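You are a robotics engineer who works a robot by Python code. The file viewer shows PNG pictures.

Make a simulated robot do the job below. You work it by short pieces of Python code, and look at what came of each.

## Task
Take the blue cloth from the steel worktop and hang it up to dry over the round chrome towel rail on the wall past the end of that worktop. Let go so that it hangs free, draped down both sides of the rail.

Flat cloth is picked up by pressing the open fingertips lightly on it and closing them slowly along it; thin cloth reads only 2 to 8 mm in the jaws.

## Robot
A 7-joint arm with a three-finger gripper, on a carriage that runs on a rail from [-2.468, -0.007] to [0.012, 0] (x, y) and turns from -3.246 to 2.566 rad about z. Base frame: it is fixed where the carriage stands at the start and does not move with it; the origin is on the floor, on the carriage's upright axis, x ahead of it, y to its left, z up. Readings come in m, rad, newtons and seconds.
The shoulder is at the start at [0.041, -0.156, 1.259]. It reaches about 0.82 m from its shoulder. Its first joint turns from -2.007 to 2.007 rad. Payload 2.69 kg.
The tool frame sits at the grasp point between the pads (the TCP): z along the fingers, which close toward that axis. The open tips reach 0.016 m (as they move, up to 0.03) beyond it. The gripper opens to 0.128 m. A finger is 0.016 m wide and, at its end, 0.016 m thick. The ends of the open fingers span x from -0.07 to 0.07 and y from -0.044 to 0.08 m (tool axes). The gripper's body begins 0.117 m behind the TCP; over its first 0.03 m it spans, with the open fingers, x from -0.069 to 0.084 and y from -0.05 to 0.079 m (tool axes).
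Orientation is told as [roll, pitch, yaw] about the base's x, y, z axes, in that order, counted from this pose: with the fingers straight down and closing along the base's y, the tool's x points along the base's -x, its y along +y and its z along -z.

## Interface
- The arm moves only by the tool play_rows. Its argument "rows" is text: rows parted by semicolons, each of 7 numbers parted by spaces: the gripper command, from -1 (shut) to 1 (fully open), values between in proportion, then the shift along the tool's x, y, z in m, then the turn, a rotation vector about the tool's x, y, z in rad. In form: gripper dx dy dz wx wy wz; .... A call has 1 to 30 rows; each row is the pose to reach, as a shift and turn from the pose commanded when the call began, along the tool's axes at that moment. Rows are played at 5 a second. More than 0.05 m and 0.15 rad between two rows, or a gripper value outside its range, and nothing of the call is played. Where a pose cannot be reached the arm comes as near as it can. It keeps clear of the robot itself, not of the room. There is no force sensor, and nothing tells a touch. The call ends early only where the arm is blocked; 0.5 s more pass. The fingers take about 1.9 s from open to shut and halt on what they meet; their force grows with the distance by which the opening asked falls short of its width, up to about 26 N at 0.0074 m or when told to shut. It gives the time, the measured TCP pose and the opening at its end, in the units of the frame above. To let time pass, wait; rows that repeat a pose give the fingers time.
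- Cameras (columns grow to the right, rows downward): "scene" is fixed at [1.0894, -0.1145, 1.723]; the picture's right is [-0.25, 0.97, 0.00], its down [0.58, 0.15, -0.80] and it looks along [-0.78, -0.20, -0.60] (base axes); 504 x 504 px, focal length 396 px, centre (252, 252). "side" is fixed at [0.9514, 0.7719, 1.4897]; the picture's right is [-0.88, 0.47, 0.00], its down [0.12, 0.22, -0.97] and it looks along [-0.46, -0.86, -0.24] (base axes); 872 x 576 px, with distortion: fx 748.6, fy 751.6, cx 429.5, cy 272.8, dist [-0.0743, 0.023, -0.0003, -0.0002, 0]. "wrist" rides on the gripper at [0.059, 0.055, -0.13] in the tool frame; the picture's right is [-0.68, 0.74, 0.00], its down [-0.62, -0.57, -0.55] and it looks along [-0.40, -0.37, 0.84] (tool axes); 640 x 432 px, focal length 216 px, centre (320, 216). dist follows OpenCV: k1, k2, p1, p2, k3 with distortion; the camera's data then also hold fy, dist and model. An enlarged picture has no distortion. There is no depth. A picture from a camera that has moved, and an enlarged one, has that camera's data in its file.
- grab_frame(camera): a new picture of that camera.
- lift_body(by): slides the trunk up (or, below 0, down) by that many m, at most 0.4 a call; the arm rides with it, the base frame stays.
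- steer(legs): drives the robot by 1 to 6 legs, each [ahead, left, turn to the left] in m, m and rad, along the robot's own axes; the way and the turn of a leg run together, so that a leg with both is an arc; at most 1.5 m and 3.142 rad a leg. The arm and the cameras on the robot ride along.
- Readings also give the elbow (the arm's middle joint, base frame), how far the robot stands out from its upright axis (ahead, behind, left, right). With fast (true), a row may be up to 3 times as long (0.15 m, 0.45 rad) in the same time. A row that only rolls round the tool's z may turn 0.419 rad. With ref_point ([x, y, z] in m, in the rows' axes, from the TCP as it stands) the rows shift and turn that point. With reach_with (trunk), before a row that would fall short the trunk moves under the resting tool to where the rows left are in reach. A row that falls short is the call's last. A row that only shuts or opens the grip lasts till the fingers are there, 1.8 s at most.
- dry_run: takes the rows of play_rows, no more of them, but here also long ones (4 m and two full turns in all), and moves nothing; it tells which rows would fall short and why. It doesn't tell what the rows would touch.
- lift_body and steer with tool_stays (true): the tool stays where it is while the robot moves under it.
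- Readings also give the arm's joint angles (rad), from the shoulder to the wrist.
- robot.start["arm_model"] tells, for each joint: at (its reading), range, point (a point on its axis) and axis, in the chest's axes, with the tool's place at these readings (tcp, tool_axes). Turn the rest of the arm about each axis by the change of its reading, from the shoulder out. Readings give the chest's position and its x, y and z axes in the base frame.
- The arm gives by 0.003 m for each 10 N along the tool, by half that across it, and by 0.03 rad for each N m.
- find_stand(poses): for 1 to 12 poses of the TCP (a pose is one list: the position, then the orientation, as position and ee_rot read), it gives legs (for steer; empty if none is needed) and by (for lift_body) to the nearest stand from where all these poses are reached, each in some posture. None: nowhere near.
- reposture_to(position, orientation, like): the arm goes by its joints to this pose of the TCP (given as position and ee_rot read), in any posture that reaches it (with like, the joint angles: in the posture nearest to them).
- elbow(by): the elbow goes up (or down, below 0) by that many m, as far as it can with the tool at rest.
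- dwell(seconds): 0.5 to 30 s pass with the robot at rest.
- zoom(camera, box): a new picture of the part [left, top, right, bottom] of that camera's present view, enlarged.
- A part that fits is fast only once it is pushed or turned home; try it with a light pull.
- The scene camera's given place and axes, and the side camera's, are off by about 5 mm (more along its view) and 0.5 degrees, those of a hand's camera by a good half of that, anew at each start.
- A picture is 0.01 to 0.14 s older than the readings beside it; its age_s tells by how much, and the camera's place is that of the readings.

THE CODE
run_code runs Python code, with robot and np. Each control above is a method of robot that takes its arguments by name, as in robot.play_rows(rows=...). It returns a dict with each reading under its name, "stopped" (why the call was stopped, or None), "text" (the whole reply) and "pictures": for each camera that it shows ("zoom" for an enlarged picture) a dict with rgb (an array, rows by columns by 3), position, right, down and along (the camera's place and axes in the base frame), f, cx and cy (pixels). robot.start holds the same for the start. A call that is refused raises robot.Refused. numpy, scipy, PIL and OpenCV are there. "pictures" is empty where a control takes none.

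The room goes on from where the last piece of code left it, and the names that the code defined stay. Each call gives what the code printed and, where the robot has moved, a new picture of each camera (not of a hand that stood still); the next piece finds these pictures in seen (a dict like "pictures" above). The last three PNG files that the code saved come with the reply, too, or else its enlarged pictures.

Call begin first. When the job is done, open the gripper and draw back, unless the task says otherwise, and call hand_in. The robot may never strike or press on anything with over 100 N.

Request:
begin()

```text
The code runs in /workdir/runs/start0.
time_s: 0.0
position: [0.0393, -0.4257, 1.4108]
ee_rot: [0.001, -0.001, 0.001]
grip_width: 0.1278
joint angles: [1.693, -0.117, 0.138, 0.99, -1.15, 2.702, -2.726]
elbow: [0.0409, -0.2288, 1.5569]
trunk travel left (down, up): [-0.896, 0.094]
robot x, y, heading: [0.0004, 0.0021, -0.002]
stands out: [0.223, 2.678, 0.226, 0.482]
chest position: [-0.0001, -0.0006, 1.2792]
chest axes: [[1.0, 0.0, 0.0], [0.0, 1.0, 0.0], [0.0, 0.0, 1.0]]
at 0 s; pictures: scene, wrist, side
```

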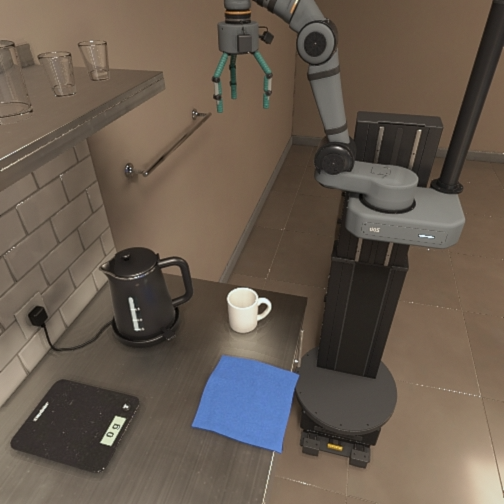

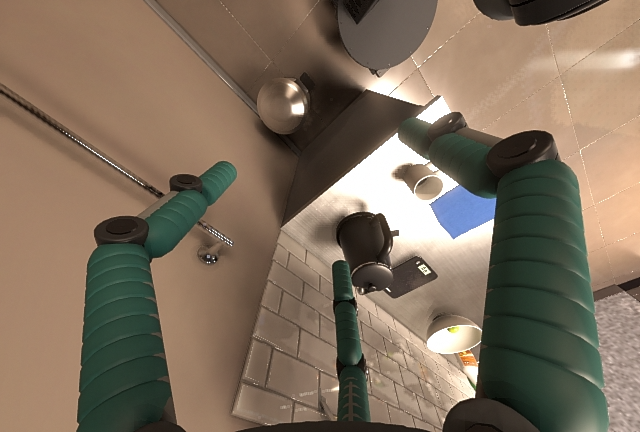

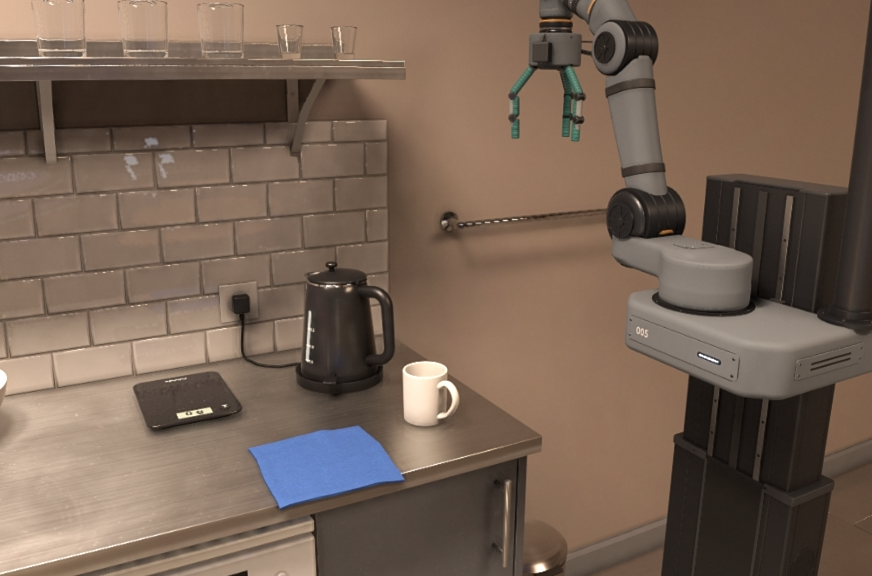

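```python
import json
s=robot.start
print({k:v for k,v in s.items() if k not in('pictures',)})
for c,p in s['pictures'].items():
    print(c,{k:(v if k!='rgb' else v.shape) for k,v in p.items()})
z1=robot.zoom(camera='scene',box=[110,90,230,210])
z2=robot.zoom(camera='side',box=[420,150,640,290])
z3=robot.zoom(camera='scene',box=[180,330,320,470])
for z in (z1,z2,z3):
    print({k:(v if k!='rgb' else v.shape) for k,v in z['pictures']['zoom'].items()})
```

```text
{'stopped': None, 'text': 'time_s: 0.0\nposition: [0.0393, -0.4257, 1.4108]\nee_rot: [0.001, -0.001, 0.001]\ngrip_width: 0.1278\njoint angles: [1.693, -0.117, 0.138, 0.99, -1.15, 2.702, -2.726]\nelbow: [0.0409, -0.2288, 1.5569]\ntrunk travel left (down, up): [-0.896, 0.094]\nrobot x, y, heading: [0.0004, 0.0021, -0.002]\nstands out: [0.223, 2.678, 0.226, 0.482]\nchest position: [-0.0001, -0.0006, 1.2792]\nchest axes: [[1.0, 0.0, 0.0], [0.0, 1.0, 0.0], [0.0, 0.0, 1.0]]', 'time_s': 0.0, 'position': [0.0393, -0.4257, 1.4108], 'ee_rot': [0.001, -0.001, 0.001], 'grip_width': 0.1278, 'joint angles': [1.693, -0.117, 0.138, 0.99, -1.15, 2.702, -2.726], 'elbow': [0.0409, -0.2288, 1.5569], 'trunk travel left (down, up)': [-0.896, 0.094], 'robot x, y, heading': [0.0004, 0.0021, -0.002], 'stands out': [0.223, 2.678, 0.226, 0.482], 'chest position': [-0.0001, -0.0006, 1.2792], 'chest axes': [[1.0, 0.0, 0.0], [0.0, 1.0, 0.0], [0.0, 0.0, 1.0]], 'arm_model': {'at': [1.69367, -0.11746, 0.13788, 0.98978, -1.15017, 2.70194, -2.72638], 'range': [[-1.95477, 1.95477], [-2.35619, 2.35619], [-0.31416, 2.70526], [0.03491, 2.56563], [-2.86234, 2.86234], [-2.86234, 2.86234], [-3.00197, 3.00197]], 'point': [[0.06, 0.0, -0.1], [0.0408, -0.1558, -0.02], [0.0408, -0.1558, 0.0], [0.0404, -0.2301, 0.2797], [0.0401, -0.2824, 0.3434], [0.0393, -0.4256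, 0.4113], [0.0393, -0.4256, 0.3413]], 'axis': [[0.0, 0.0, -1.0], [0.0, 0.0, -1.0], [1.0, -0.0054, 0.0], [1.0, -0.0054, 0.0], [-0.0048, -0.9034, 0.4288], [0.3493, -0.7927, -0.4997], [0.0003, -0.0005, -1.0]], 'slides': [False, False, False, False, False, False, False], 'tcp': [0.0394, -0.4257, 0.1313], 'tool_axes': [[-1.0, 0.0002, -0.0003], [0.0002, 1.0, -0.0005], [0.0003, -0.0005, -1.0]]}}
scene {'position': array([ 1.0894, -0.1145,  1.723 ]), 'right': array([-0.2537,  0.9673,  0.    ]), 'down': array([ 0.5766,  0.1512, -0.8029]), 'along': array([-0.7766, -0.2037, -0.5961]), 'f': 395.8, 'cx': 252.0, 'cy': 252.0, 'age_s': 0.096, 'rgb': (504, 504, 3)}
wrist {'position': array([-0.0195, -0.372 ,  1.5378]), 'right': array([ 0.6766,  0.7364, -0.0008]), 'down': array([ 0.6159, -0.5652,  0.5489]), 'along': array([ 0.4037, -0.3718, -0.8359]), 'f': 216.5, 'cx': 320.0, 'cy': 216.0, 'age_s': 0.08, 'rgb': (432, 640, 3)}
side {'position': array([0.9514, 0.7719, 1.4897]), 'right': array([-0.8822,  0.471 ,  0.    ]), 'down': array([ 0.1152,  0.2158, -0.9696]), 'along': array([-0.4567, -0.8554, -0.2446]), 'f': 748.6, 'cx': 429.5, 'cy': 272.8, 'fy': 751.6, 'dist': array([-0.0743,  0.023 , -0.0003, -0.0002,  0.    ]), 'model': 'radial', 'age_s': 0.101, 'rgb': (576, 872, 3)}
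{'position': array([ 1.0894, -0.1145,  1.723 ]), 'right': array([-0.2537,  0.9673,  0.    ]), 'down': array([ 0.5766,  0.1512, -0.8029]), 'along': array([-0.7766, -0.2037, -0.5961]), 'f': 1662.3, 'cx': 596.4, 'cy': 680.4, 'age_s': 0.096, 'rgb': (504, 504, 3)}
{'position': array([0.9514, 0.7719, 1.4897]), 'right': array([-0.8822,  0.471 ,  0.    ]), 'down': array([ 0.1152,  0.2158, -0.9696]), 'along': array([-0.4567, -0.8554, -0.2446]), 'f': 2944.7, 'cx': 37.2, 'cy': 496.8, 'age_s': 0.101, 'rgb': (577, 872, 3)}
{'position': array([ 1.0894, -0.1145,  1.723 ]), 'right': array([-0.2537,  0.9673,  0.    ]), 'down': array([ 0.5766,  0.1512, -0.8029]), 'along': array([-0.7766, -0.2037, -0.5961]), 'f': 1424.8, 'cx': 259.2, 'cy': -280.8, 'age_s': 0.096, 'rgb': (504, 504, 3)}
at 0 s; pictures: 002_zoom.png, 003_zoom.png, 004_zoom.png
```

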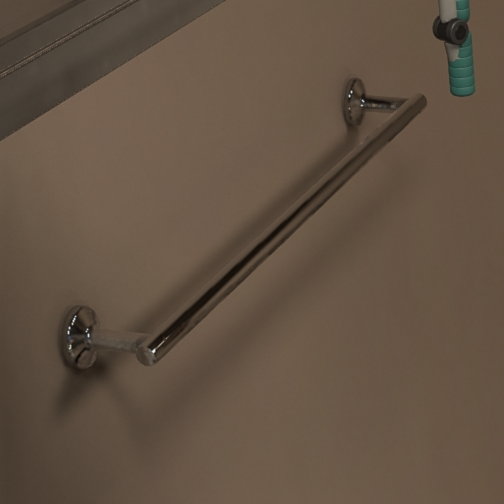

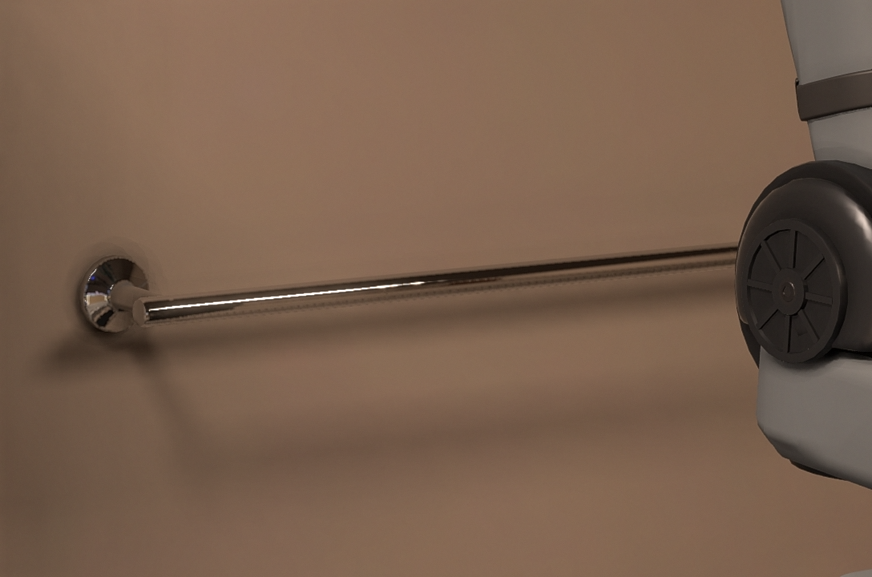

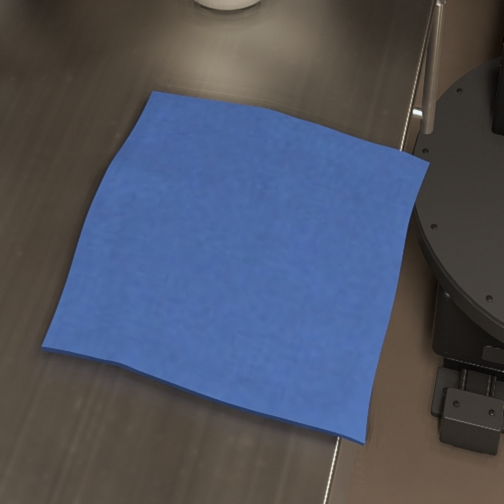

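```python
import cv2
from PIL import Image
from scipy.spatial.transform import Rotation as Rot
def ray(p,u,v):
    if 'dist' in p and p.get('dist') is not None:
        K=np.array([[p['f'],0,p['cx']],[0,p.get('fy',p['f']),p['cy']],[0,0,1]])
        x,y=cv2.undistortPoints(np.array([[[u,v]]],float),K,np.array(p['dist']))[0,0]
    else:
        x=(u-p['cx'])/p['f'];y=(v-p['cy'])/p.get('fy',p['f'])
    d=np.array(p['along'])+x*np.array(p['right'])+y*np.array(p['down'])
    return np.array(p['position']),d/np.linalg.norm(d)
def tri(*obs):
    A=np.zeros((3,3));b=np.zeros(3);R=[]
    for p,u,v in obs:
        o,d=ray(p,u,v);M=np.eye(3)-np.outer(d,d);A+=M;b+=M@o;R.append((o,M))
    X=np.linalg.solve(A,b)
    return X.round(4),[round(float(np.linalg.norm(M@(X-o))),4) for o,M in R]
def plane(p,u,v,val,ax=2):
    o,d=ray(p,u,v);return (o+d*(val-o[ax])/d[ax]).round(4)
def proj(p,X):
    X=np.array(X,float)-p['position'];x=X@p['right']/(X@p['along']);y=X@p['down']/(X@p['along'])
    if p.get('dist') is not None:
        k=p['dist'];r=x*x+y*y;s=1+k[0]*r+k[1]*r*r;x*=s;y*=s
    return round(p['cx']+p['f']*x,1),round(p['cy']+p.get('fy',p['f'])*y,1)
P0=robot.start['pictures']
Z1,Z2,Z3=[z['pictures']['zoom'] for z in (z1,z2,z3)]
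Z4=robot.zoom(camera='side',box=[230,390,450,535])['pictures']['zoom']
print('rail near end',tri((Z1,146,355),(Z2,140,313)), tri((Z1,146,355),(Z2,140,313),(P0['wrist'],233,243)))
print('flange',tri((Z1,76,337),(Z2,113,293)))
print('worktop corner',tri((P0['scene'],307,297),(P0['side'],541,436)))
for a,b in [((153,92),(359,426)),((429,163),(404,479)),((365,440),(280,507)),((43,347),(249,448))]:
    print(tri((Z3,*a),(P0['side'],*b)))
```

```text
rail near end (array([ 0.075 , -0.7302,  1.1717]), [0.0078, 0.0078]) (array([ 0.0794, -0.7253,  1.1731]), [0.0087, 0.0074, 0.0018])
flange (array([ 0.0552, -0.799 ,  1.1703]), [0.0068, 0.0068])
worktop corner (array([ 0.2202, -0.1762,  0.9098]), [0.0093, 0.0093])
(array([ 0.4872, -0.3511,  0.9122]), [0.0065, 0.0065])
(array([ 0.4955, -0.1541,  0.9098]), [0.0071, 0.0071])
(array([ 0.6897, -0.1589,  0.9129]), [0.0067, 0.0067])
(array([ 0.6826, -0.3558,  0.9126]), [0.0055, 0.0055])
at 0 s; pictures: 005_zoom.png
```

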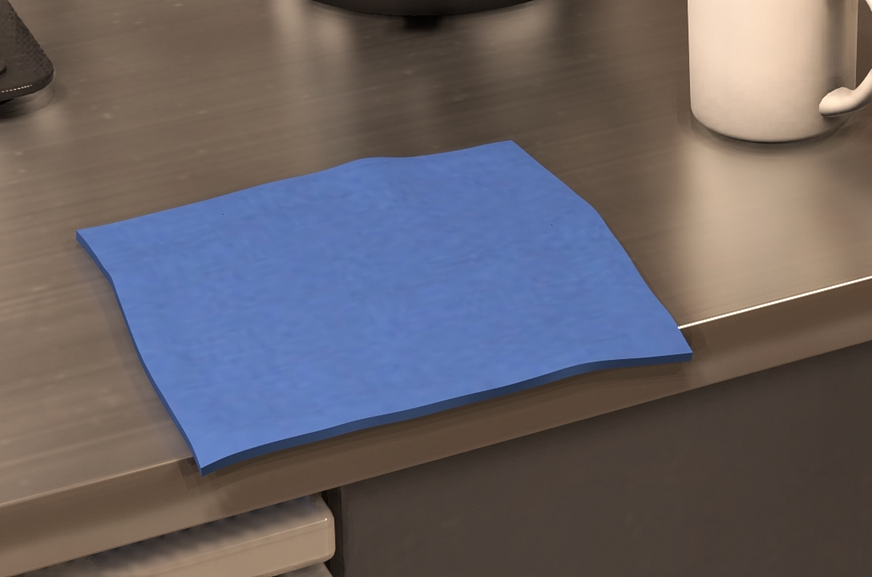

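```python
R0=np.diag([-1.,1,-1])
def Rof(rpy): return Rot.from_euler('xyz',rpy).as_matrix()@R0
def rpy_of(R): return Rot.from_matrix(R@R0).as_euler('xyz')
state={'p':np.array(s['position']),'R':Rof(s['ee_rot']),'g':1.0,'r':s}
def upd(r):
    state['p']=np.array(r['position']);state['R']=Rof(r['ee_rot']);state['r']=r
    print('t',r['time_s'],'pos',r['position'],'rot',r['ee_rot'],'w',r['grip_width'],'stop',r['stopped']);
    print('  q',r['joint angles'],'elbow',r['elbow'],'chest',r['chest position'],'base',r['robot x, y, heading'])
    return r
def fmt(rows): return '; '.join(' '.join('%.5f'%v for v in r) for r in rows)
def grip(g,n=1):
    state['g']=g
    return upd(robot.play_rows(rows=fmt([[g,0,0,0,0,0,0]]*n)))
def zoomat(cam,X,half=40,asp=1.0):
    p=P0[cam];u,v=proj(p,X)
    H,W=p['rgb'].shape[:2]
    hw=half*W/H
    l=min(max(u-hw,0),W-2*hw);t=min(max(v-half,0),H-2*half)
    return robot.zoom(camera=cam,box=[int(l),int(t),int(l+2*hw),int(t+2*half)])['pictures']['zoom']
def save(name,img): Image.fromarray(np.ascontiguousarray(img)).save(name)
def tile(*ims):
    h=max(i.shape[0] for i in ims)
    return np.hstack([np.pad(i,((0,h-i.shape[0]),(0,0),(0,0))) for i in ims])
cal=[]
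def snap(tag,off=(0,0,0),h1=45,h2=60):
    X=state['p']+np.array(off)
    a=zoomat('scene',X,h1);b=zoomat('side',X,h2)
    d=dict(tag=tag,p=state['p'].copy(),R=state['R'].copy(),w=state['r']['grip_width'],scene=a,side=b);cal.append(d)
    save(tag+'.png',tile(a['rgb'],b['rgb']))
    print(tag,'TCP proj',proj(a,state['p']),proj(b,state['p']),'(side offset 504)')
    return d
c0=snap('open',(0,0,0.03))
grip(-0.5,2);c1=snap('quarter',(0,0,0.03))
grip(-1,2);c2=snap('shut',(0,0,0.03))
```

```text
open TCP proj (np.float64(258.4), np.float64(317.2)) (np.float64(433.6), np.float64(366.0)) (side offset 504)
t 1.8 pos [0.0393, -0.4257, 1.4108] rot [0.001, -0.001, 0.001] w 0.0323 stop None
  q [1.693, -0.117, 0.138, 0.99, -1.15, 2.702, -2.726] elbow [0.0409, -0.2288, 1.5569] chest [-0.0001, -0.0006, 1.2792] base [0.0004, 0.0021, -0.002]
quarter TCP proj (np.float64(258.4), np.float64(317.2)) (np.float64(433.6), np.float64(366.0)) (side offset 504)
t 2.8 pos [0.0394, -0.4257, 1.4108] rot [0.001, -0.001, 0.001] w 0.0025 stop None
  q [1.693, -0.117, 0.138, 0.99, -1.15, 2.702, -2.726] elbow [0.0409, -0.2288, 1.5569] chest [-0.0001, -0.0006, 1.2792] base [0.0004, 0.0021, -0.002]
shut TCP proj (np.float64(258.3), np.float64(317.3)) (np.float64(433.4), np.float64(366.0)) (side offset 504)
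at 3 s; pictures: scene, wrist, side, open.png, quarter.png, shut.png
```

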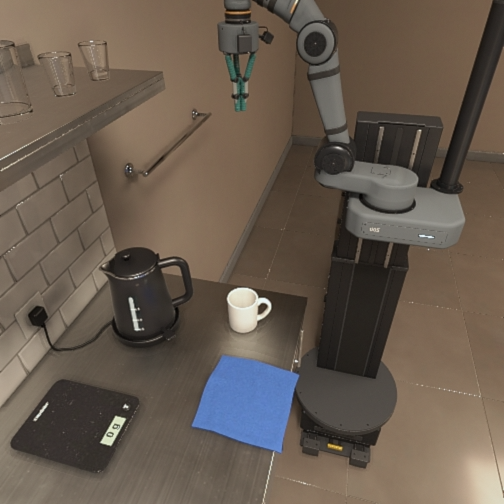

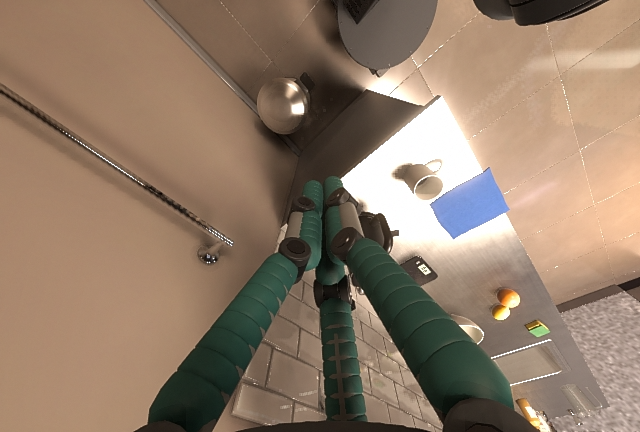

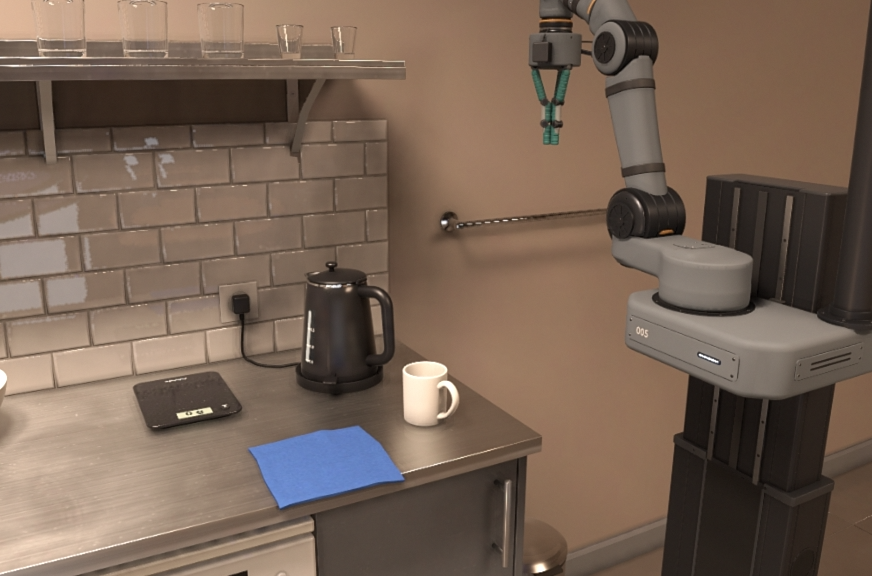

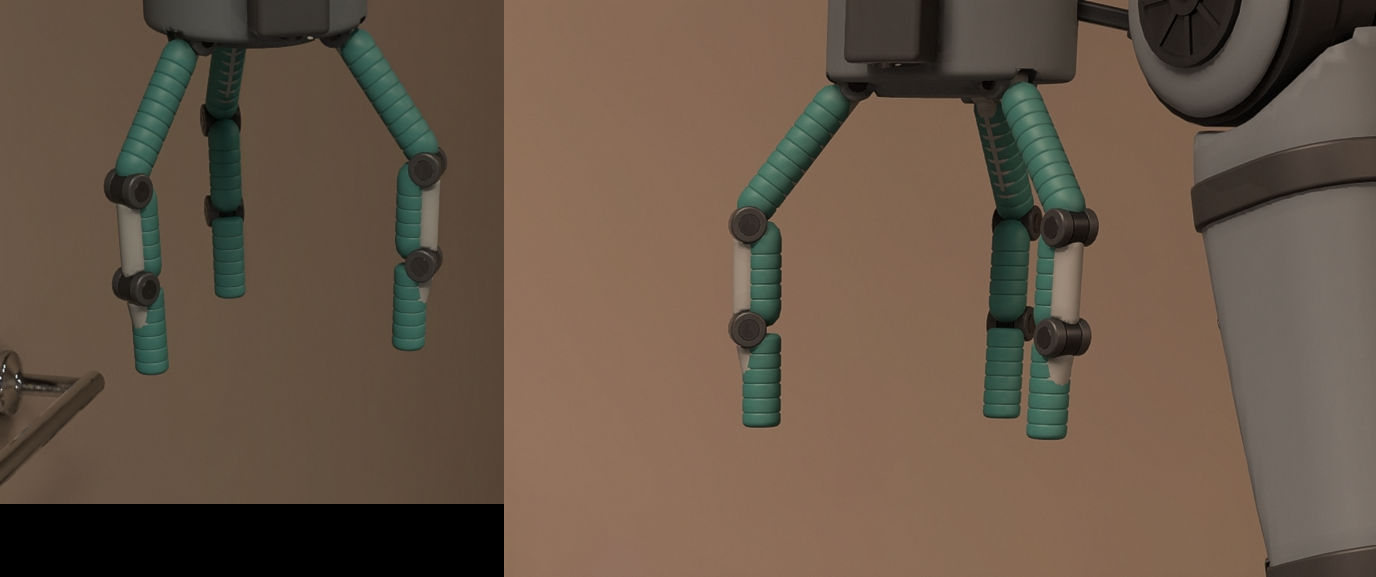

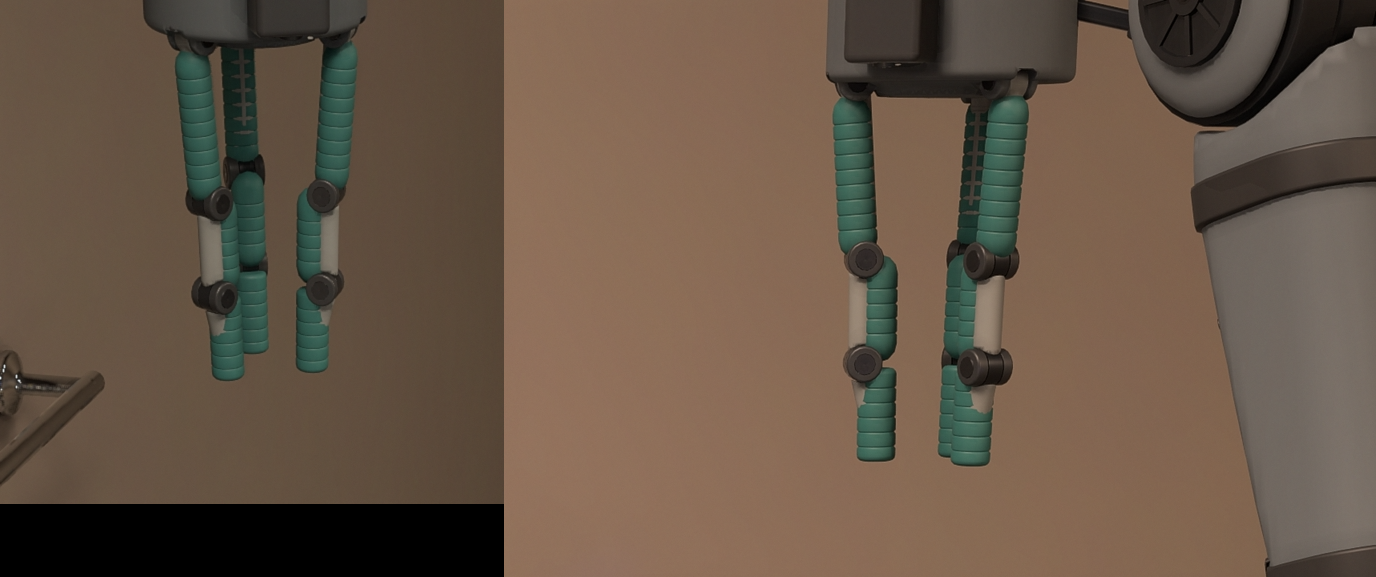

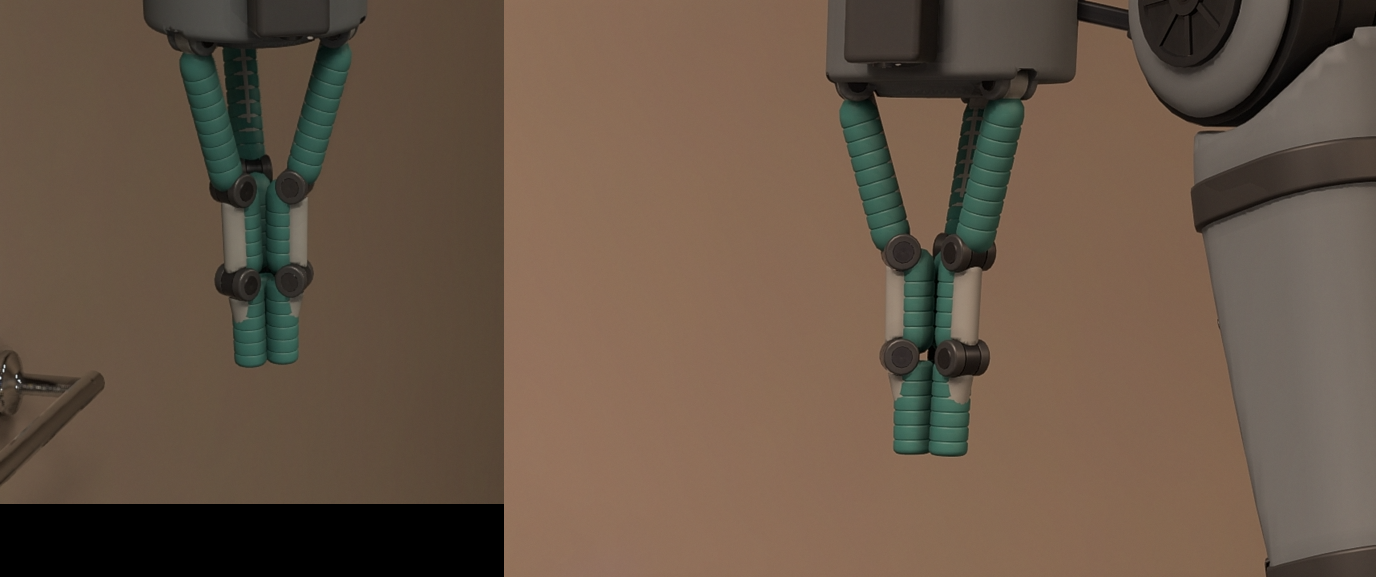

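```python
from scipy.optimize import least_squares
AM=s['arm_model'];q0=np.array(AM['at']);PT=np.array(AM['point']);AX=np.array(AM['axis']);AX/=np.linalg.norm(AX,axis=1)[:,None]
RG=np.array(AM['range']);TCP0=np.array(AM['tcp']);TA=np.array(AM['tool_axes']).T
def fk(q,chest=(0,0,1.2792),head=0):
    R=Rot.from_euler('z',head).as_matrix();t=np.array(chest,float);pts=[]
    for i in range(7):
        pts.append(R@PT[i]+t)
        Ri=Rot.from_rotvec(AX[i]*(q[i]-q0[i])).as_matrix()
        t=R@(PT[i]-Ri@PT[i])+t;R=R@Ri
    return R@TCP0+t,R@TA,np.array(pts)
def ik(p,R,seed,chest,head=0,w=0.003):
    def f(q):
        a,B,_=fk(q,chest,head)
        return np.r_[a-p,0.3*Rot.from_matrix(B@R.T).as_rotvec(),w*(q-seed)]
    r=least_squares(f,np.clip(seed,RG[:,0]+.03,RG[:,1]-.03),bounds=(RG[:,0]+.02,RG[:,1]-.02))
    return r.x,np.linalg.norm(r.fun[:6])
def Rh(tilt=0,roll=0,yaw=0):
    # fingers toward -y, tilted down by tilt; roll 0: single finger on top
    B=np.array([[1,0,0],[0,0,-1],[0,1,0.]])
    return Rot.from_euler('z',yaw).as_matrix()@Rot.from_euler('x',tilt).as_matrix()@B@Rot.from_euler('z',roll).as_matrix()
print(Rh(0.3))
np.set_printoptions(precision=3,suppress=True,linewidth=160)
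rng=np.random.default_rng(0)
for roll in (0,np.pi):
  for cz in (1.2792,1.15):
    for name,p in (('grasp',[0.59,-0.143,0.915]),('rail',[-0.25,-0.66,1.2])):
        sols=[]
        for k in range(14):
            seed=rng.uniform(RG[:,0],RG[:,1])*0.7 if k else q0
            q,e=ik(np.array(p),Rh(0,roll),seed,(0,0,cz),w=0.0005)
            if e<0.002: sols.append(q)
        print(roll,cz,name,len(sols))
        for q in sols[:5]: print('    ',q,'elbow',fk(q,(0,0,cz))[2][3])
print(robot.find_stand(poses=[[0.59,-0.143,0.915]+list(rpy_of(Rh())),[0.59,-0.05,0.915]+list(rpy_of(Rh())),[0.59,-0.143,1.2]+list(rpy_of(Rh()))])['text'])
```

```text
[[ 1.          0.          0.        ]
 [ 0.         -0.29552021 -0.95533649]
 [ 0.          0.95533649 -0.29552021]]
0 1.2792 grasp 0
0 1.2792 rail 11
     [ 1.853  0.579  0.96   1.912  1.757  1.673 -1.87 ] elbow [-0.177 -0.317  1.415]
     [ 1.935  0.464  0.951  1.945 -0.332 -1.685  2.265] elbow [-0.183 -0.319  1.417]
     [ 0.894  1.685  1.278  1.018  1.579  1.371 -1.197] elbow [-0.083 -0.274  1.328]
     [ 0.77   1.802  1.377  0.783  1.548  1.303 -1.034] elbow [-0.07  -0.265  1.3  ]
     [ 1.935  0.464  0.951  1.945 -0.332 -1.685  2.265] elbow [-0.183 -0.319  1.417]
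0 1.15 grasp 12
     [-1.151  1.165  2.013  0.055  2.172 -1.894  1.105] elbow [0.368 0.14  0.995]
     [ 0.653 -1.174  1.994  0.095 -2.455  2.714  2.562] elbow [0.399 0.028 1.   ]
     [-0.418  0.23   1.532  1.297 -2.05   1.993 -2.536] elbow [0.487 0.117 1.126]
     [-0.735  0.658  1.577  1.141  2.279 -1.956  1.787] elbow [0.463 0.127 1.113]
     [-0.685  0.593  1.566  1.177 -2.128  1.962 -2.61 ] elbow [0.468 0.126 1.116]
0 1.15 rail 11
     [ 1.744  0.725  0.611  1.886  1.737  1.404 -1.439] elbow [-0.118 -0.275  1.365]
     [ 0.728  1.841  1.141  0.741  1.433  1.208 -0.698] elbow [-0.055 -0.254  1.238]
     [ 0.653  1.909  1.45   0.055 -1.296 -1.164 -2.745] elbow [-0.057 -0.254  1.15 ]
     [ 1.537  0.988  0.673  1.751 -0.683 -1.397  2.587] elbow [-0.103 -0.276  1.353]
     [ 1.42   1.129  0.717  1.658  1.629  1.386 -1.29 ] elbow [-0.095 -0.275  1.343]
3.141592653589793 1.2792 grasp 0
3.141592653589793 1.2792 rail 6
     [ 1.789  0.665  0.968  1.881 -0.404 -1.661 -0.842] elbow [-0.172 -0.316  1.413]
     [ 1.117  1.461  1.157  1.324 -0.685 -1.468 -0.566] elbow [-0.106 -0.289  1.362]
     [ 0.708  1.859  1.449  0.614 -0.924 -1.261 -0.218] elbow [-0.064 -0.259  1.279]
     [1.935 0.465 0.951 1.945 1.787 1.685 1.242] elbow [-0.183 -0.319  1.417]
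     [0.773 1.799 1.374 0.79  1.549 1.305 2.102] elbow [-0.071 -0.265  1.301]
3.141592653589793 1.15 grasp 14
     [ 0.669 -1.192  1.908  0.282 -2.344  2.638 -0.407] elbow [0.408 0.032 1.022]
     [-0.77   0.704  1.586  1.114  2.267 -1.951 -1.376] elbow [0.459 0.128 1.111]
     [-0.524  0.376  1.541  1.264 -2.083  1.981  0.586] elbow [0.481 0.121 1.123]
     [-0.928  0.901  1.639  0.952 -2.174  1.931  0.395] elbow [0.438 0.133 1.095]
     [-0.886  0.85   1.622  1.001  2.23  -1.936 -1.46 ] elbow [0.444 0.132 1.1  ]
3.141592653589793 1.15 rail 7
     [ 0.802  1.772  1.068  0.9   -0.987 -1.237 -0.119] elbow [-0.057 -0.257  1.258]
     [ 0.835  1.741  1.04   0.959 -0.967 -1.249 -0.15 ] elbow [-0.059 -0.259  1.265]
     [ 1.935  0.464  0.571  1.972 -0.525 -1.395 -0.708] elbow [-0.132 -0.272  1.373]
     [ 0.756  1.815  1.111  0.806 -1.02  -1.219 -0.068] elbow [-0.056 -0.255  1.246]
     [ 1.343  1.217  0.749  1.589 -0.753 -1.376 -0.467] elbow [-0.089 -0.274  1.336]
legs: [[0.0, 0.0, 1.571]]
by: -0.2
at 3 s; pictures: scene, wrist, side
```

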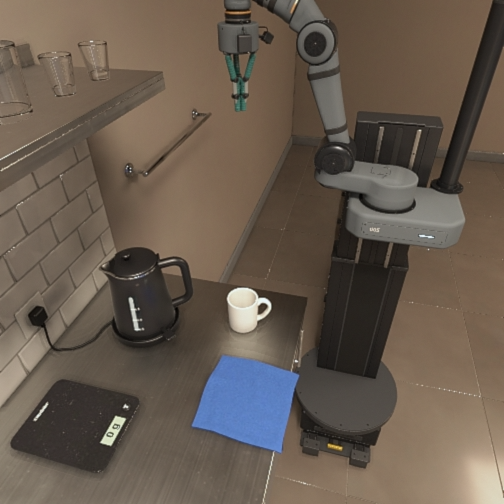

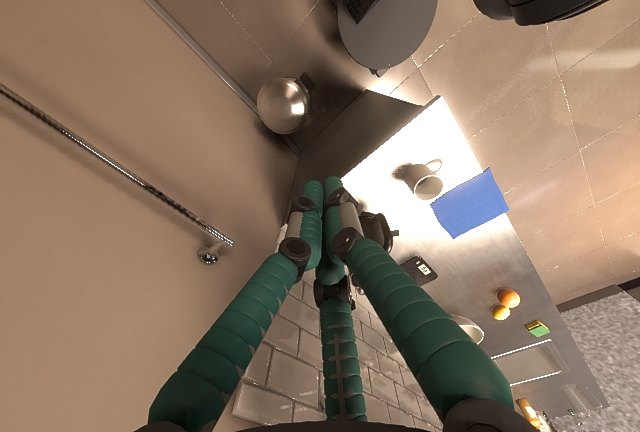

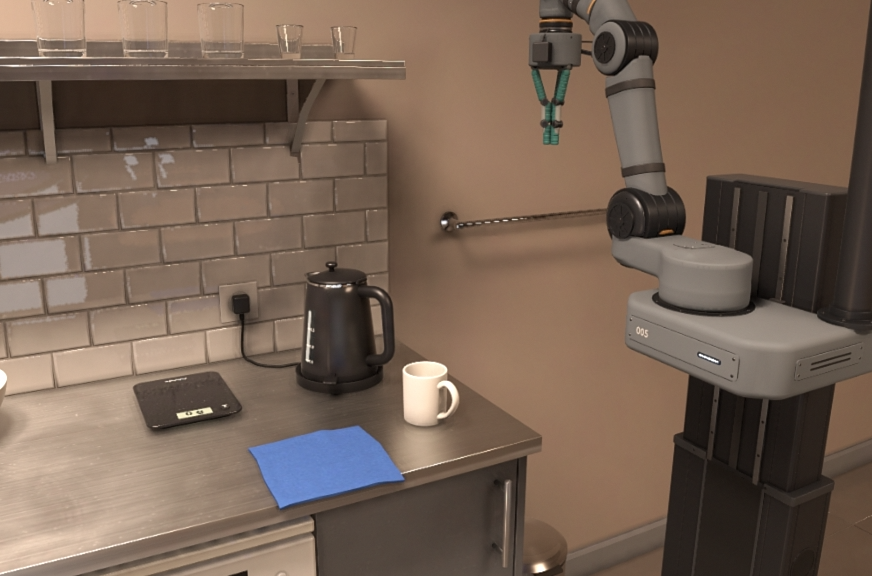

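```python
print('shelf corner',tri((P0['scene'],163,72),(P0['side'],405,62)))
def rel(p,R,p0=None,Rb=None):
    p0=state['p'] if p0 is None else p0;Rb=state['R'] if Rb is None else Rb
    return list(Rb.T@(np.array(p)-p0))+list(Rot.from_matrix(Rb.T@R).as_rotvec())
def interp(way,dp=0.03,dr=0.1):
    out=[];p,R=state['p'],state['R']
    for p1,R1 in way:
        p1=np.array(p1,float);R1=R if R1 is None else R1
        w=Rot.from_matrix(R.T@R1).as_rotvec()
        n=max(1,int(np.ceil(max(np.linalg.norm(p1-p)/dp,np.linalg.norm(w)/dr))))
        for k in range(1,n+1): out.append((p+(p1-p)*k/n,R@Rot.from_rotvec(w*k/n).as_matrix()))
        p,R=p1,R1
    return out
def go(way,dp=0.03,dr=0.1,g=None,dry=False,**kw):
    if g is not None and not dry: state['g']=g
    pts=interp(way,dp,dr)
    if dry:
        st=max(1,int(np.ceil(len(pts)/29)));sel=pts[st-1::st]
        if len(pts)%st: sel.append(pts[-1])
        print(robot.dry_run(rows=fmt([[state['g']]+rel(p,R) for p,R in sel]))['text']);return
    while pts:
        ch,pts=pts[:30],pts[30:]
        r=upd(robot.play_rows(rows=fmt([[state['g']]+rel(p,R) for p,R in ch]),**kw))
        if r['stopped'] or np.linalg.norm(state['p']-ch[-1][0])>0.01:
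            print('SHORT',r['text']);break
    return r
def Rz(a): return Rot.from_euler('z',a).as_matrix()
c=np.array([0.06,0,0]);p0=state['p'].copy();Rs=state['R'].copy()
way=[(c+Rz(a)@(p0-c),Rz(a)@Rs) for a in np.linspace(0,1.45,16)[1:]]
go(way,dry=True,dp=0.045,dr=0.12)
# continuity check of planned postures
q=np.array([-0.418,0.23,1.532,1.297,-2.05,1.993,-2.536])
for p,t in [([0.59,-0.143,0.915],0),([0.59,-0.2,1.05],0),([0.59,-0.2,1.2],0.3),([0.5,-0.3,1.25],0.5),([0.45,-0.5,1.3],0.6),([0.45,-0.72,1.35],0.6),([0.45,-0.72,1.27],0.3),([0.45,-0.65,1.12],0)]:
    q,e=ik(np.array(p),Rh(t),q,(0,0,1.15));print(p,t,q,round(e,4))
```

```text
shelf corner (array([ 0.32 , -0.501,  1.535]), [0.0067, 0.0067])
every row is in reach
[0.59, -0.143, 0.915] 0 [-0.418  0.23   1.532  1.297 -2.05   1.993 -2.536] 0.0
[0.59, -0.2, 1.05] 0 [-0.39   0.337  1.077  1.701 -2.151  1.938 -2.564] 0.0
[0.59, -0.2, 1.2] 0.3 [-0.302  0.246  0.481  1.756 -1.845  1.703 -2.982] 0.0134
[0.5, -0.3, 1.25] 0.5 [-0.186  0.461  0.085  2.045 -1.714  1.275 -2.982] 0.0416
[0.45, -0.5, 1.3] 0.6 [ 0.292  0.465  0.079  1.944 -1.704  0.761 -2.982] 0.0836
[0.45, -0.72, 1.35] 0.6 [ 0.8    0.167  0.416  1.455 -1.727  0.511 -2.982] 0.1311
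[0.45, -0.72, 1.27] 0.3 [ 0.718  0.212  0.592  1.334 -1.87   0.678 -2.982] 0.031
[0.45, -0.65, 1.12] 0 [ 0.708  0.072  0.864  1.793 -2.713  1.467 -2.353] 0.0001
at 3 s; pictures: scene, wrist, side
```

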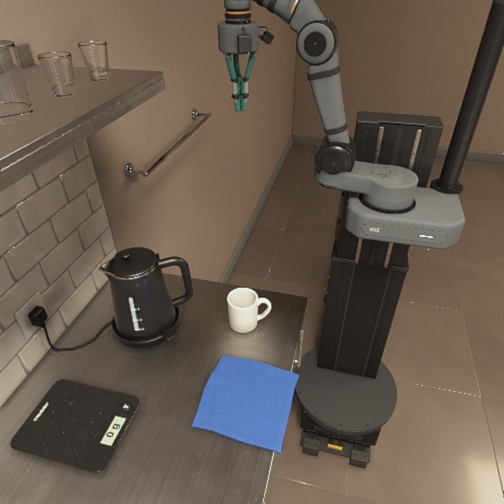

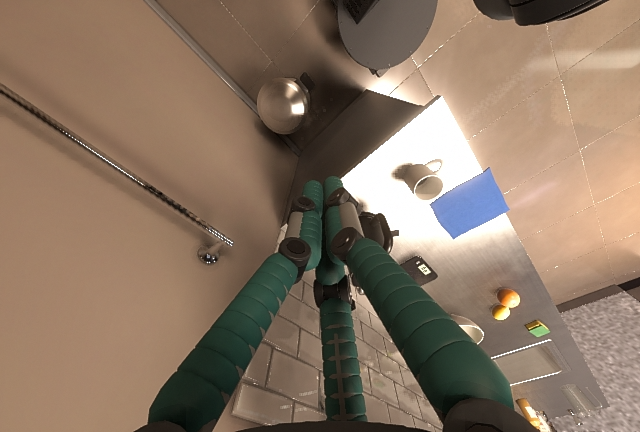

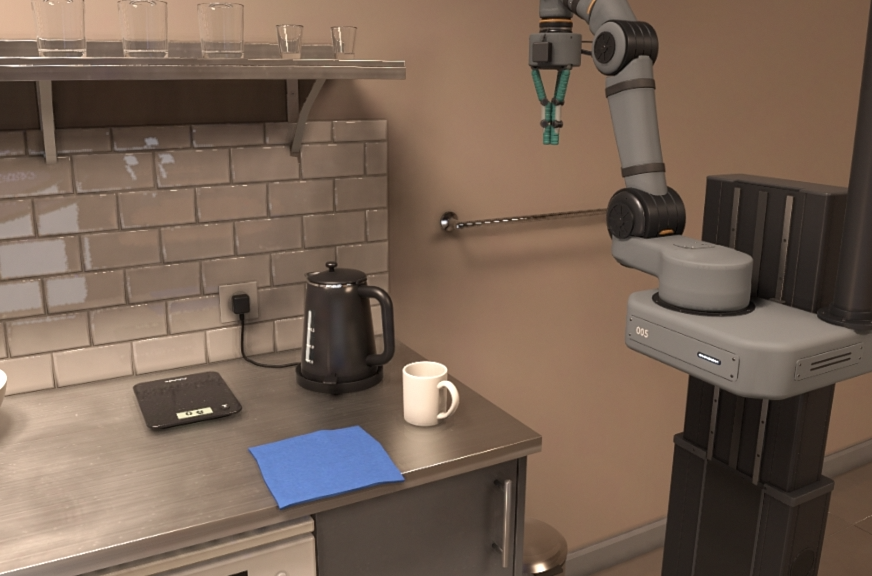

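```python
ROLL=2*np.pi/3
for roll,q in ((ROLL,np.array([-0.418,0.23,1.532,1.297,-2.05,1.993,-0.44])),(0,np.array([-0.418,0.23,1.532,1.297,2.279,-1.956,1.787]))):
  for p,t in [([0.59,-0.143,0.915],0),([0.59,-0.2,1.05],0),([0.59,-0.2,1.2],0.3),([0.5,-0.3,1.25],0.5),([0.45,-0.5,1.3],0.6),([0.45,-0.72,1.35],0.6),([0.45,-0.72,1.27],0.3),([0.45,-0.65,1.12],0)]:
    q,e=ik(np.array(p),Rh(t,roll),q,(0,0,1.15));print(p,t,q,round(e,4))
go(way,dp=0.045,dr=0.12)
c3=snap('c3',(0,0,-0.01),35,45)
```

```text
[0.59, -0.143, 0.915] 0 [-0.418  0.23   1.532  1.298 -2.05   1.993 -0.442] 0.0
[0.59, -0.2, 1.05] 0 [-0.39   0.337  1.077  1.701 -2.151  1.938 -0.469] 0.0
[0.59, -0.2, 1.2] 0.3 [-0.367  0.338  0.509  1.654 -1.829  1.716 -0.994] 0.0
[0.5, -0.3, 1.25] 0.5 [-0.158  0.429  0.105  1.82  -1.555  1.389 -1.241] 0.0
[0.45, -0.5, 1.3] 0.6 [ 0.345  0.383  0.199  1.38  -1.148  1.155 -1.821] 0.0001
[0.45, -0.72, 1.35] 0.6 [ 0.902  0.001  0.805  0.275 -0.961  1.364 -2.39 ] 0.0478
[0.45, -0.72, 1.27] 0.3 [ 0.219  0.837  1.147  0.055 -0.946  0.979 -2.212] 0.0002
[0.45, -0.65, 1.12] 0 [-0.559  1.614  1.603  0.055 -1.877  0.606 -1.028] 0.0002
[0.59, -0.143, 0.915] 0 [-0.448  0.273  1.534  1.289  2.394 -1.989  1.913] 0.0
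[0.59, -0.2, 1.05] 0 [-0.402  0.354  1.078  1.697  2.244 -1.936  1.833] 0.0001
[0.59, -0.2, 1.2] 0.3 [-0.314  0.264  0.502  1.668  2.381 -1.736  1.122] 0.0001
[0.5, -0.3, 1.25] 0.5 [-0.045  0.258  0.085  1.846  2.408 -1.448  0.646] 0.0001
[0.45, -0.5, 1.3] 0.6 [ 0.467  0.204  0.178  1.409  2.611 -1.2   -0.077] 0.0001
[0.45, -0.72, 1.35] 0.6 [ 0.951 -0.082  0.754  0.416  2.842 -1.287 -0.5  ] 0.0499
[0.45, -0.72, 1.27] 0.3 [ 1.5   -0.837  1.147  0.055  2.514 -1.313 -0.243] 0.0002
[0.45, -0.65, 1.12] 0 [ 1.935 -1.479  1.606  0.055  1.914 -1.363  0.486] 0.0172
t 6.7 pos [0.4819, -0.0699, 1.4108] rot [0.0, 0.001, 1.453] w 0.0025 stop None
  q [0.487, -0.501, 0.19, 0.918, -1.199, 2.756, -2.641] elbow [0.2881, -0.071, 1.5553] chest [-0.0002, -0.0009, 1.2797] base [0.0004, 0.0021, -0.002]
c3 TCP proj (np.float64(261.6), np.float64(218.5)) (np.float64(438.1), np.float64(241.8)) (side offset 504)
at 7 s; pictures: scene, wrist, side, c3.png
```

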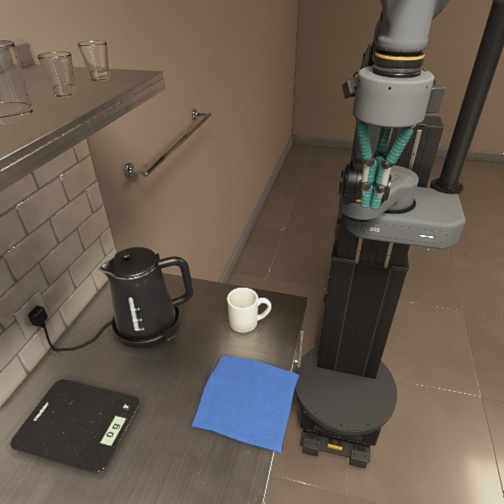

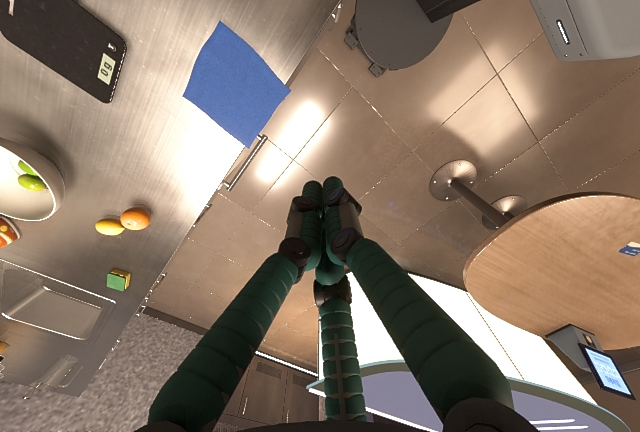

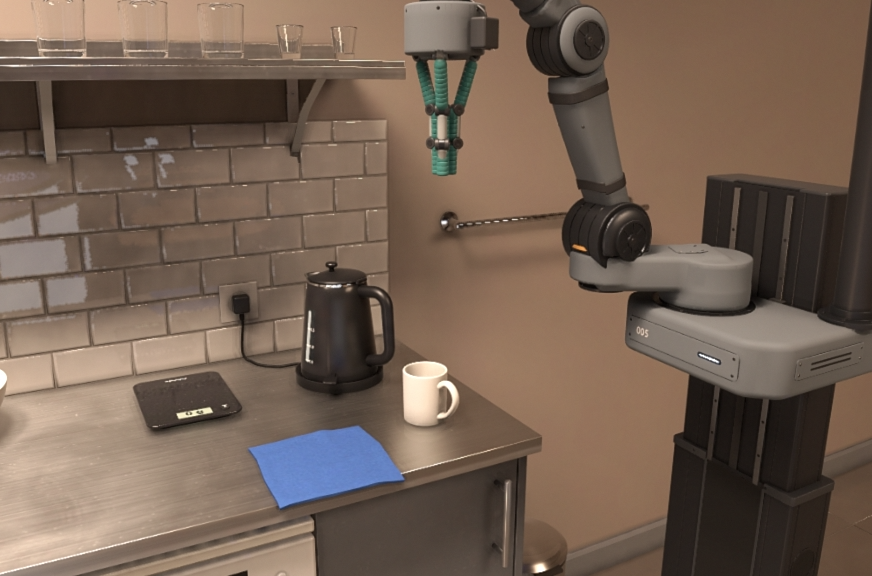

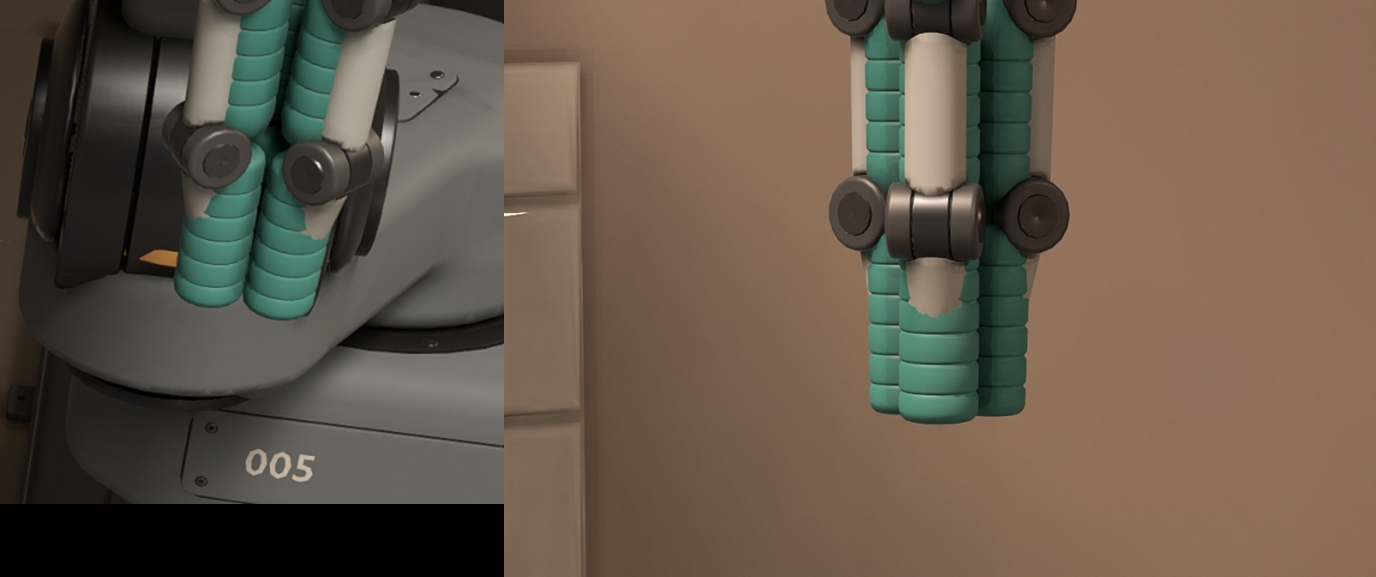

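```python
W3=seen['wrist'];Wz=robot.zoom(camera='wrist',box=[140,10,350,152])['pictures']['zoom']
for uv in [(463,280),(500,225),(600,193),(550,345)]: print('table',plane(W3,*uv,0.75))
qn=np.array(state['r']['joint angles'])
pt=np.array([0.59,-0.10,1.2])
q,e=ik(pt,Rh(0,ROLL),np.array([-0.39,0.337,1.077,1.701,-2.151,1.938,-0.469]),(0,0,1.2797));print(q,e)
for a in np.linspace(0,1,9):
    p,R,pts=fk(qn+(q-qn)*a);print(p,R[:,2],'wrist',pts[5],'elbow',pts[3])
```

```text
table [0.62  1.074 0.75 ]
table [0.322 0.859 0.75 ]
table [-0.019  1.007  0.75 ]
table [0.572 2.193 0.75 ]
[-0.514  0.258  1.057  1.603 -2.05   2.083 -0.652] 2.359046762630514e-05
[ 0.481 -0.07   1.41 ] [ 0.002 -0.    -1.   ] wrist [ 0.48 -0.07  1.69] elbow [ 0.288 -0.072  1.555]
[ 0.495 -0.089  1.367] [-0.159 -0.171 -0.972] wrist [ 0.54  -0.041  1.639] elbow [ 0.325 -0.05   1.543]
[ 0.504 -0.106  1.332] [-0.297 -0.346 -0.89 ] wrist [ 0.587 -0.009  1.581] elbow [ 0.358 -0.026  1.529]
[ 0.511 -0.12   1.306] [-0.394 -0.518 -0.759] wrist [0.621 0.025 1.519] elbow [0.387 0.001 1.512]
[ 0.52  -0.13   1.287] [-0.434 -0.677 -0.595] wrist [0.642 0.06  1.453] elbow [0.411 0.029 1.492]
[ 0.534 -0.134  1.271] [-0.41  -0.812 -0.415] wrist [0.648 0.094 1.387] elbow [0.431 0.058 1.469]
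[ 0.551 -0.13   1.254] [-0.322 -0.915 -0.242] wrist [0.641 0.126 1.321] elbow [0.444 0.087 1.445]
[ 0.571 -0.119  1.231] [-0.18  -0.979 -0.097] wrist [0.621 0.155 1.258] elbow [0.453 0.116 1.418]
[ 0.59  -0.1    1.199] [ 0. -1. -0.] wrist [0.59  0.18  1.199] elbow [0.455 0.145 1.39 ]
at 7 s; pictures: 023_zoom.png
```

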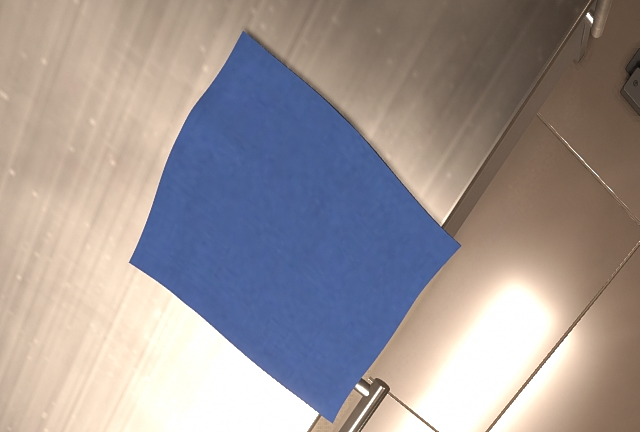

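```python
r=upd(robot.reposture_to(position=list(pt),orientation=list(rpy_of(Rh(0,ROLL))),like=list(q)))
c4=snap('c4',(0,-0.01,0),30,40)
r=upd(robot.lift_body(by=-0.13))
c5=snap('c5',(0,-0.01,0),30,40)
```

```text
t 10.0 pos [0.5898, -0.0995, 1.1996] rot [-1.566, 1.049, 0.006] w 0.0025 stop None
  q [-0.475, 0.204, 1.047, 1.614, -2.04, 2.087, -0.653] elbow [0.4576, 0.1399, 1.3936] chest [-0.0001, -0.0006, 1.2791] base [0.0004, 0.0021, -0.002]
c4 TCP proj (np.float64(304.2), np.float64(263.3)) (np.float64(460.6), np.float64(303.9)) (side offset 504)
t 12.1 pos [0.5897, -0.1008, 1.0705] rot [-1.566, 1.049, 0.006] w 0.0025 stop None
  q [-0.492, 0.23, 1.056, 1.607, -2.042, 2.082, -0.648] elbow [0.4566, 0.1433, 1.2595] chest [-0.0006, -0.0011, 1.1518] base [0.0004, 0.0021, -0.002]
c5 TCP proj (np.float64(298.9), np.float64(265.3)) (np.float64(461.3), np.float64(310.1)) (side offset 504)
at 12 s; pictures: scene, wrist, side, c4.png, c5.png
```

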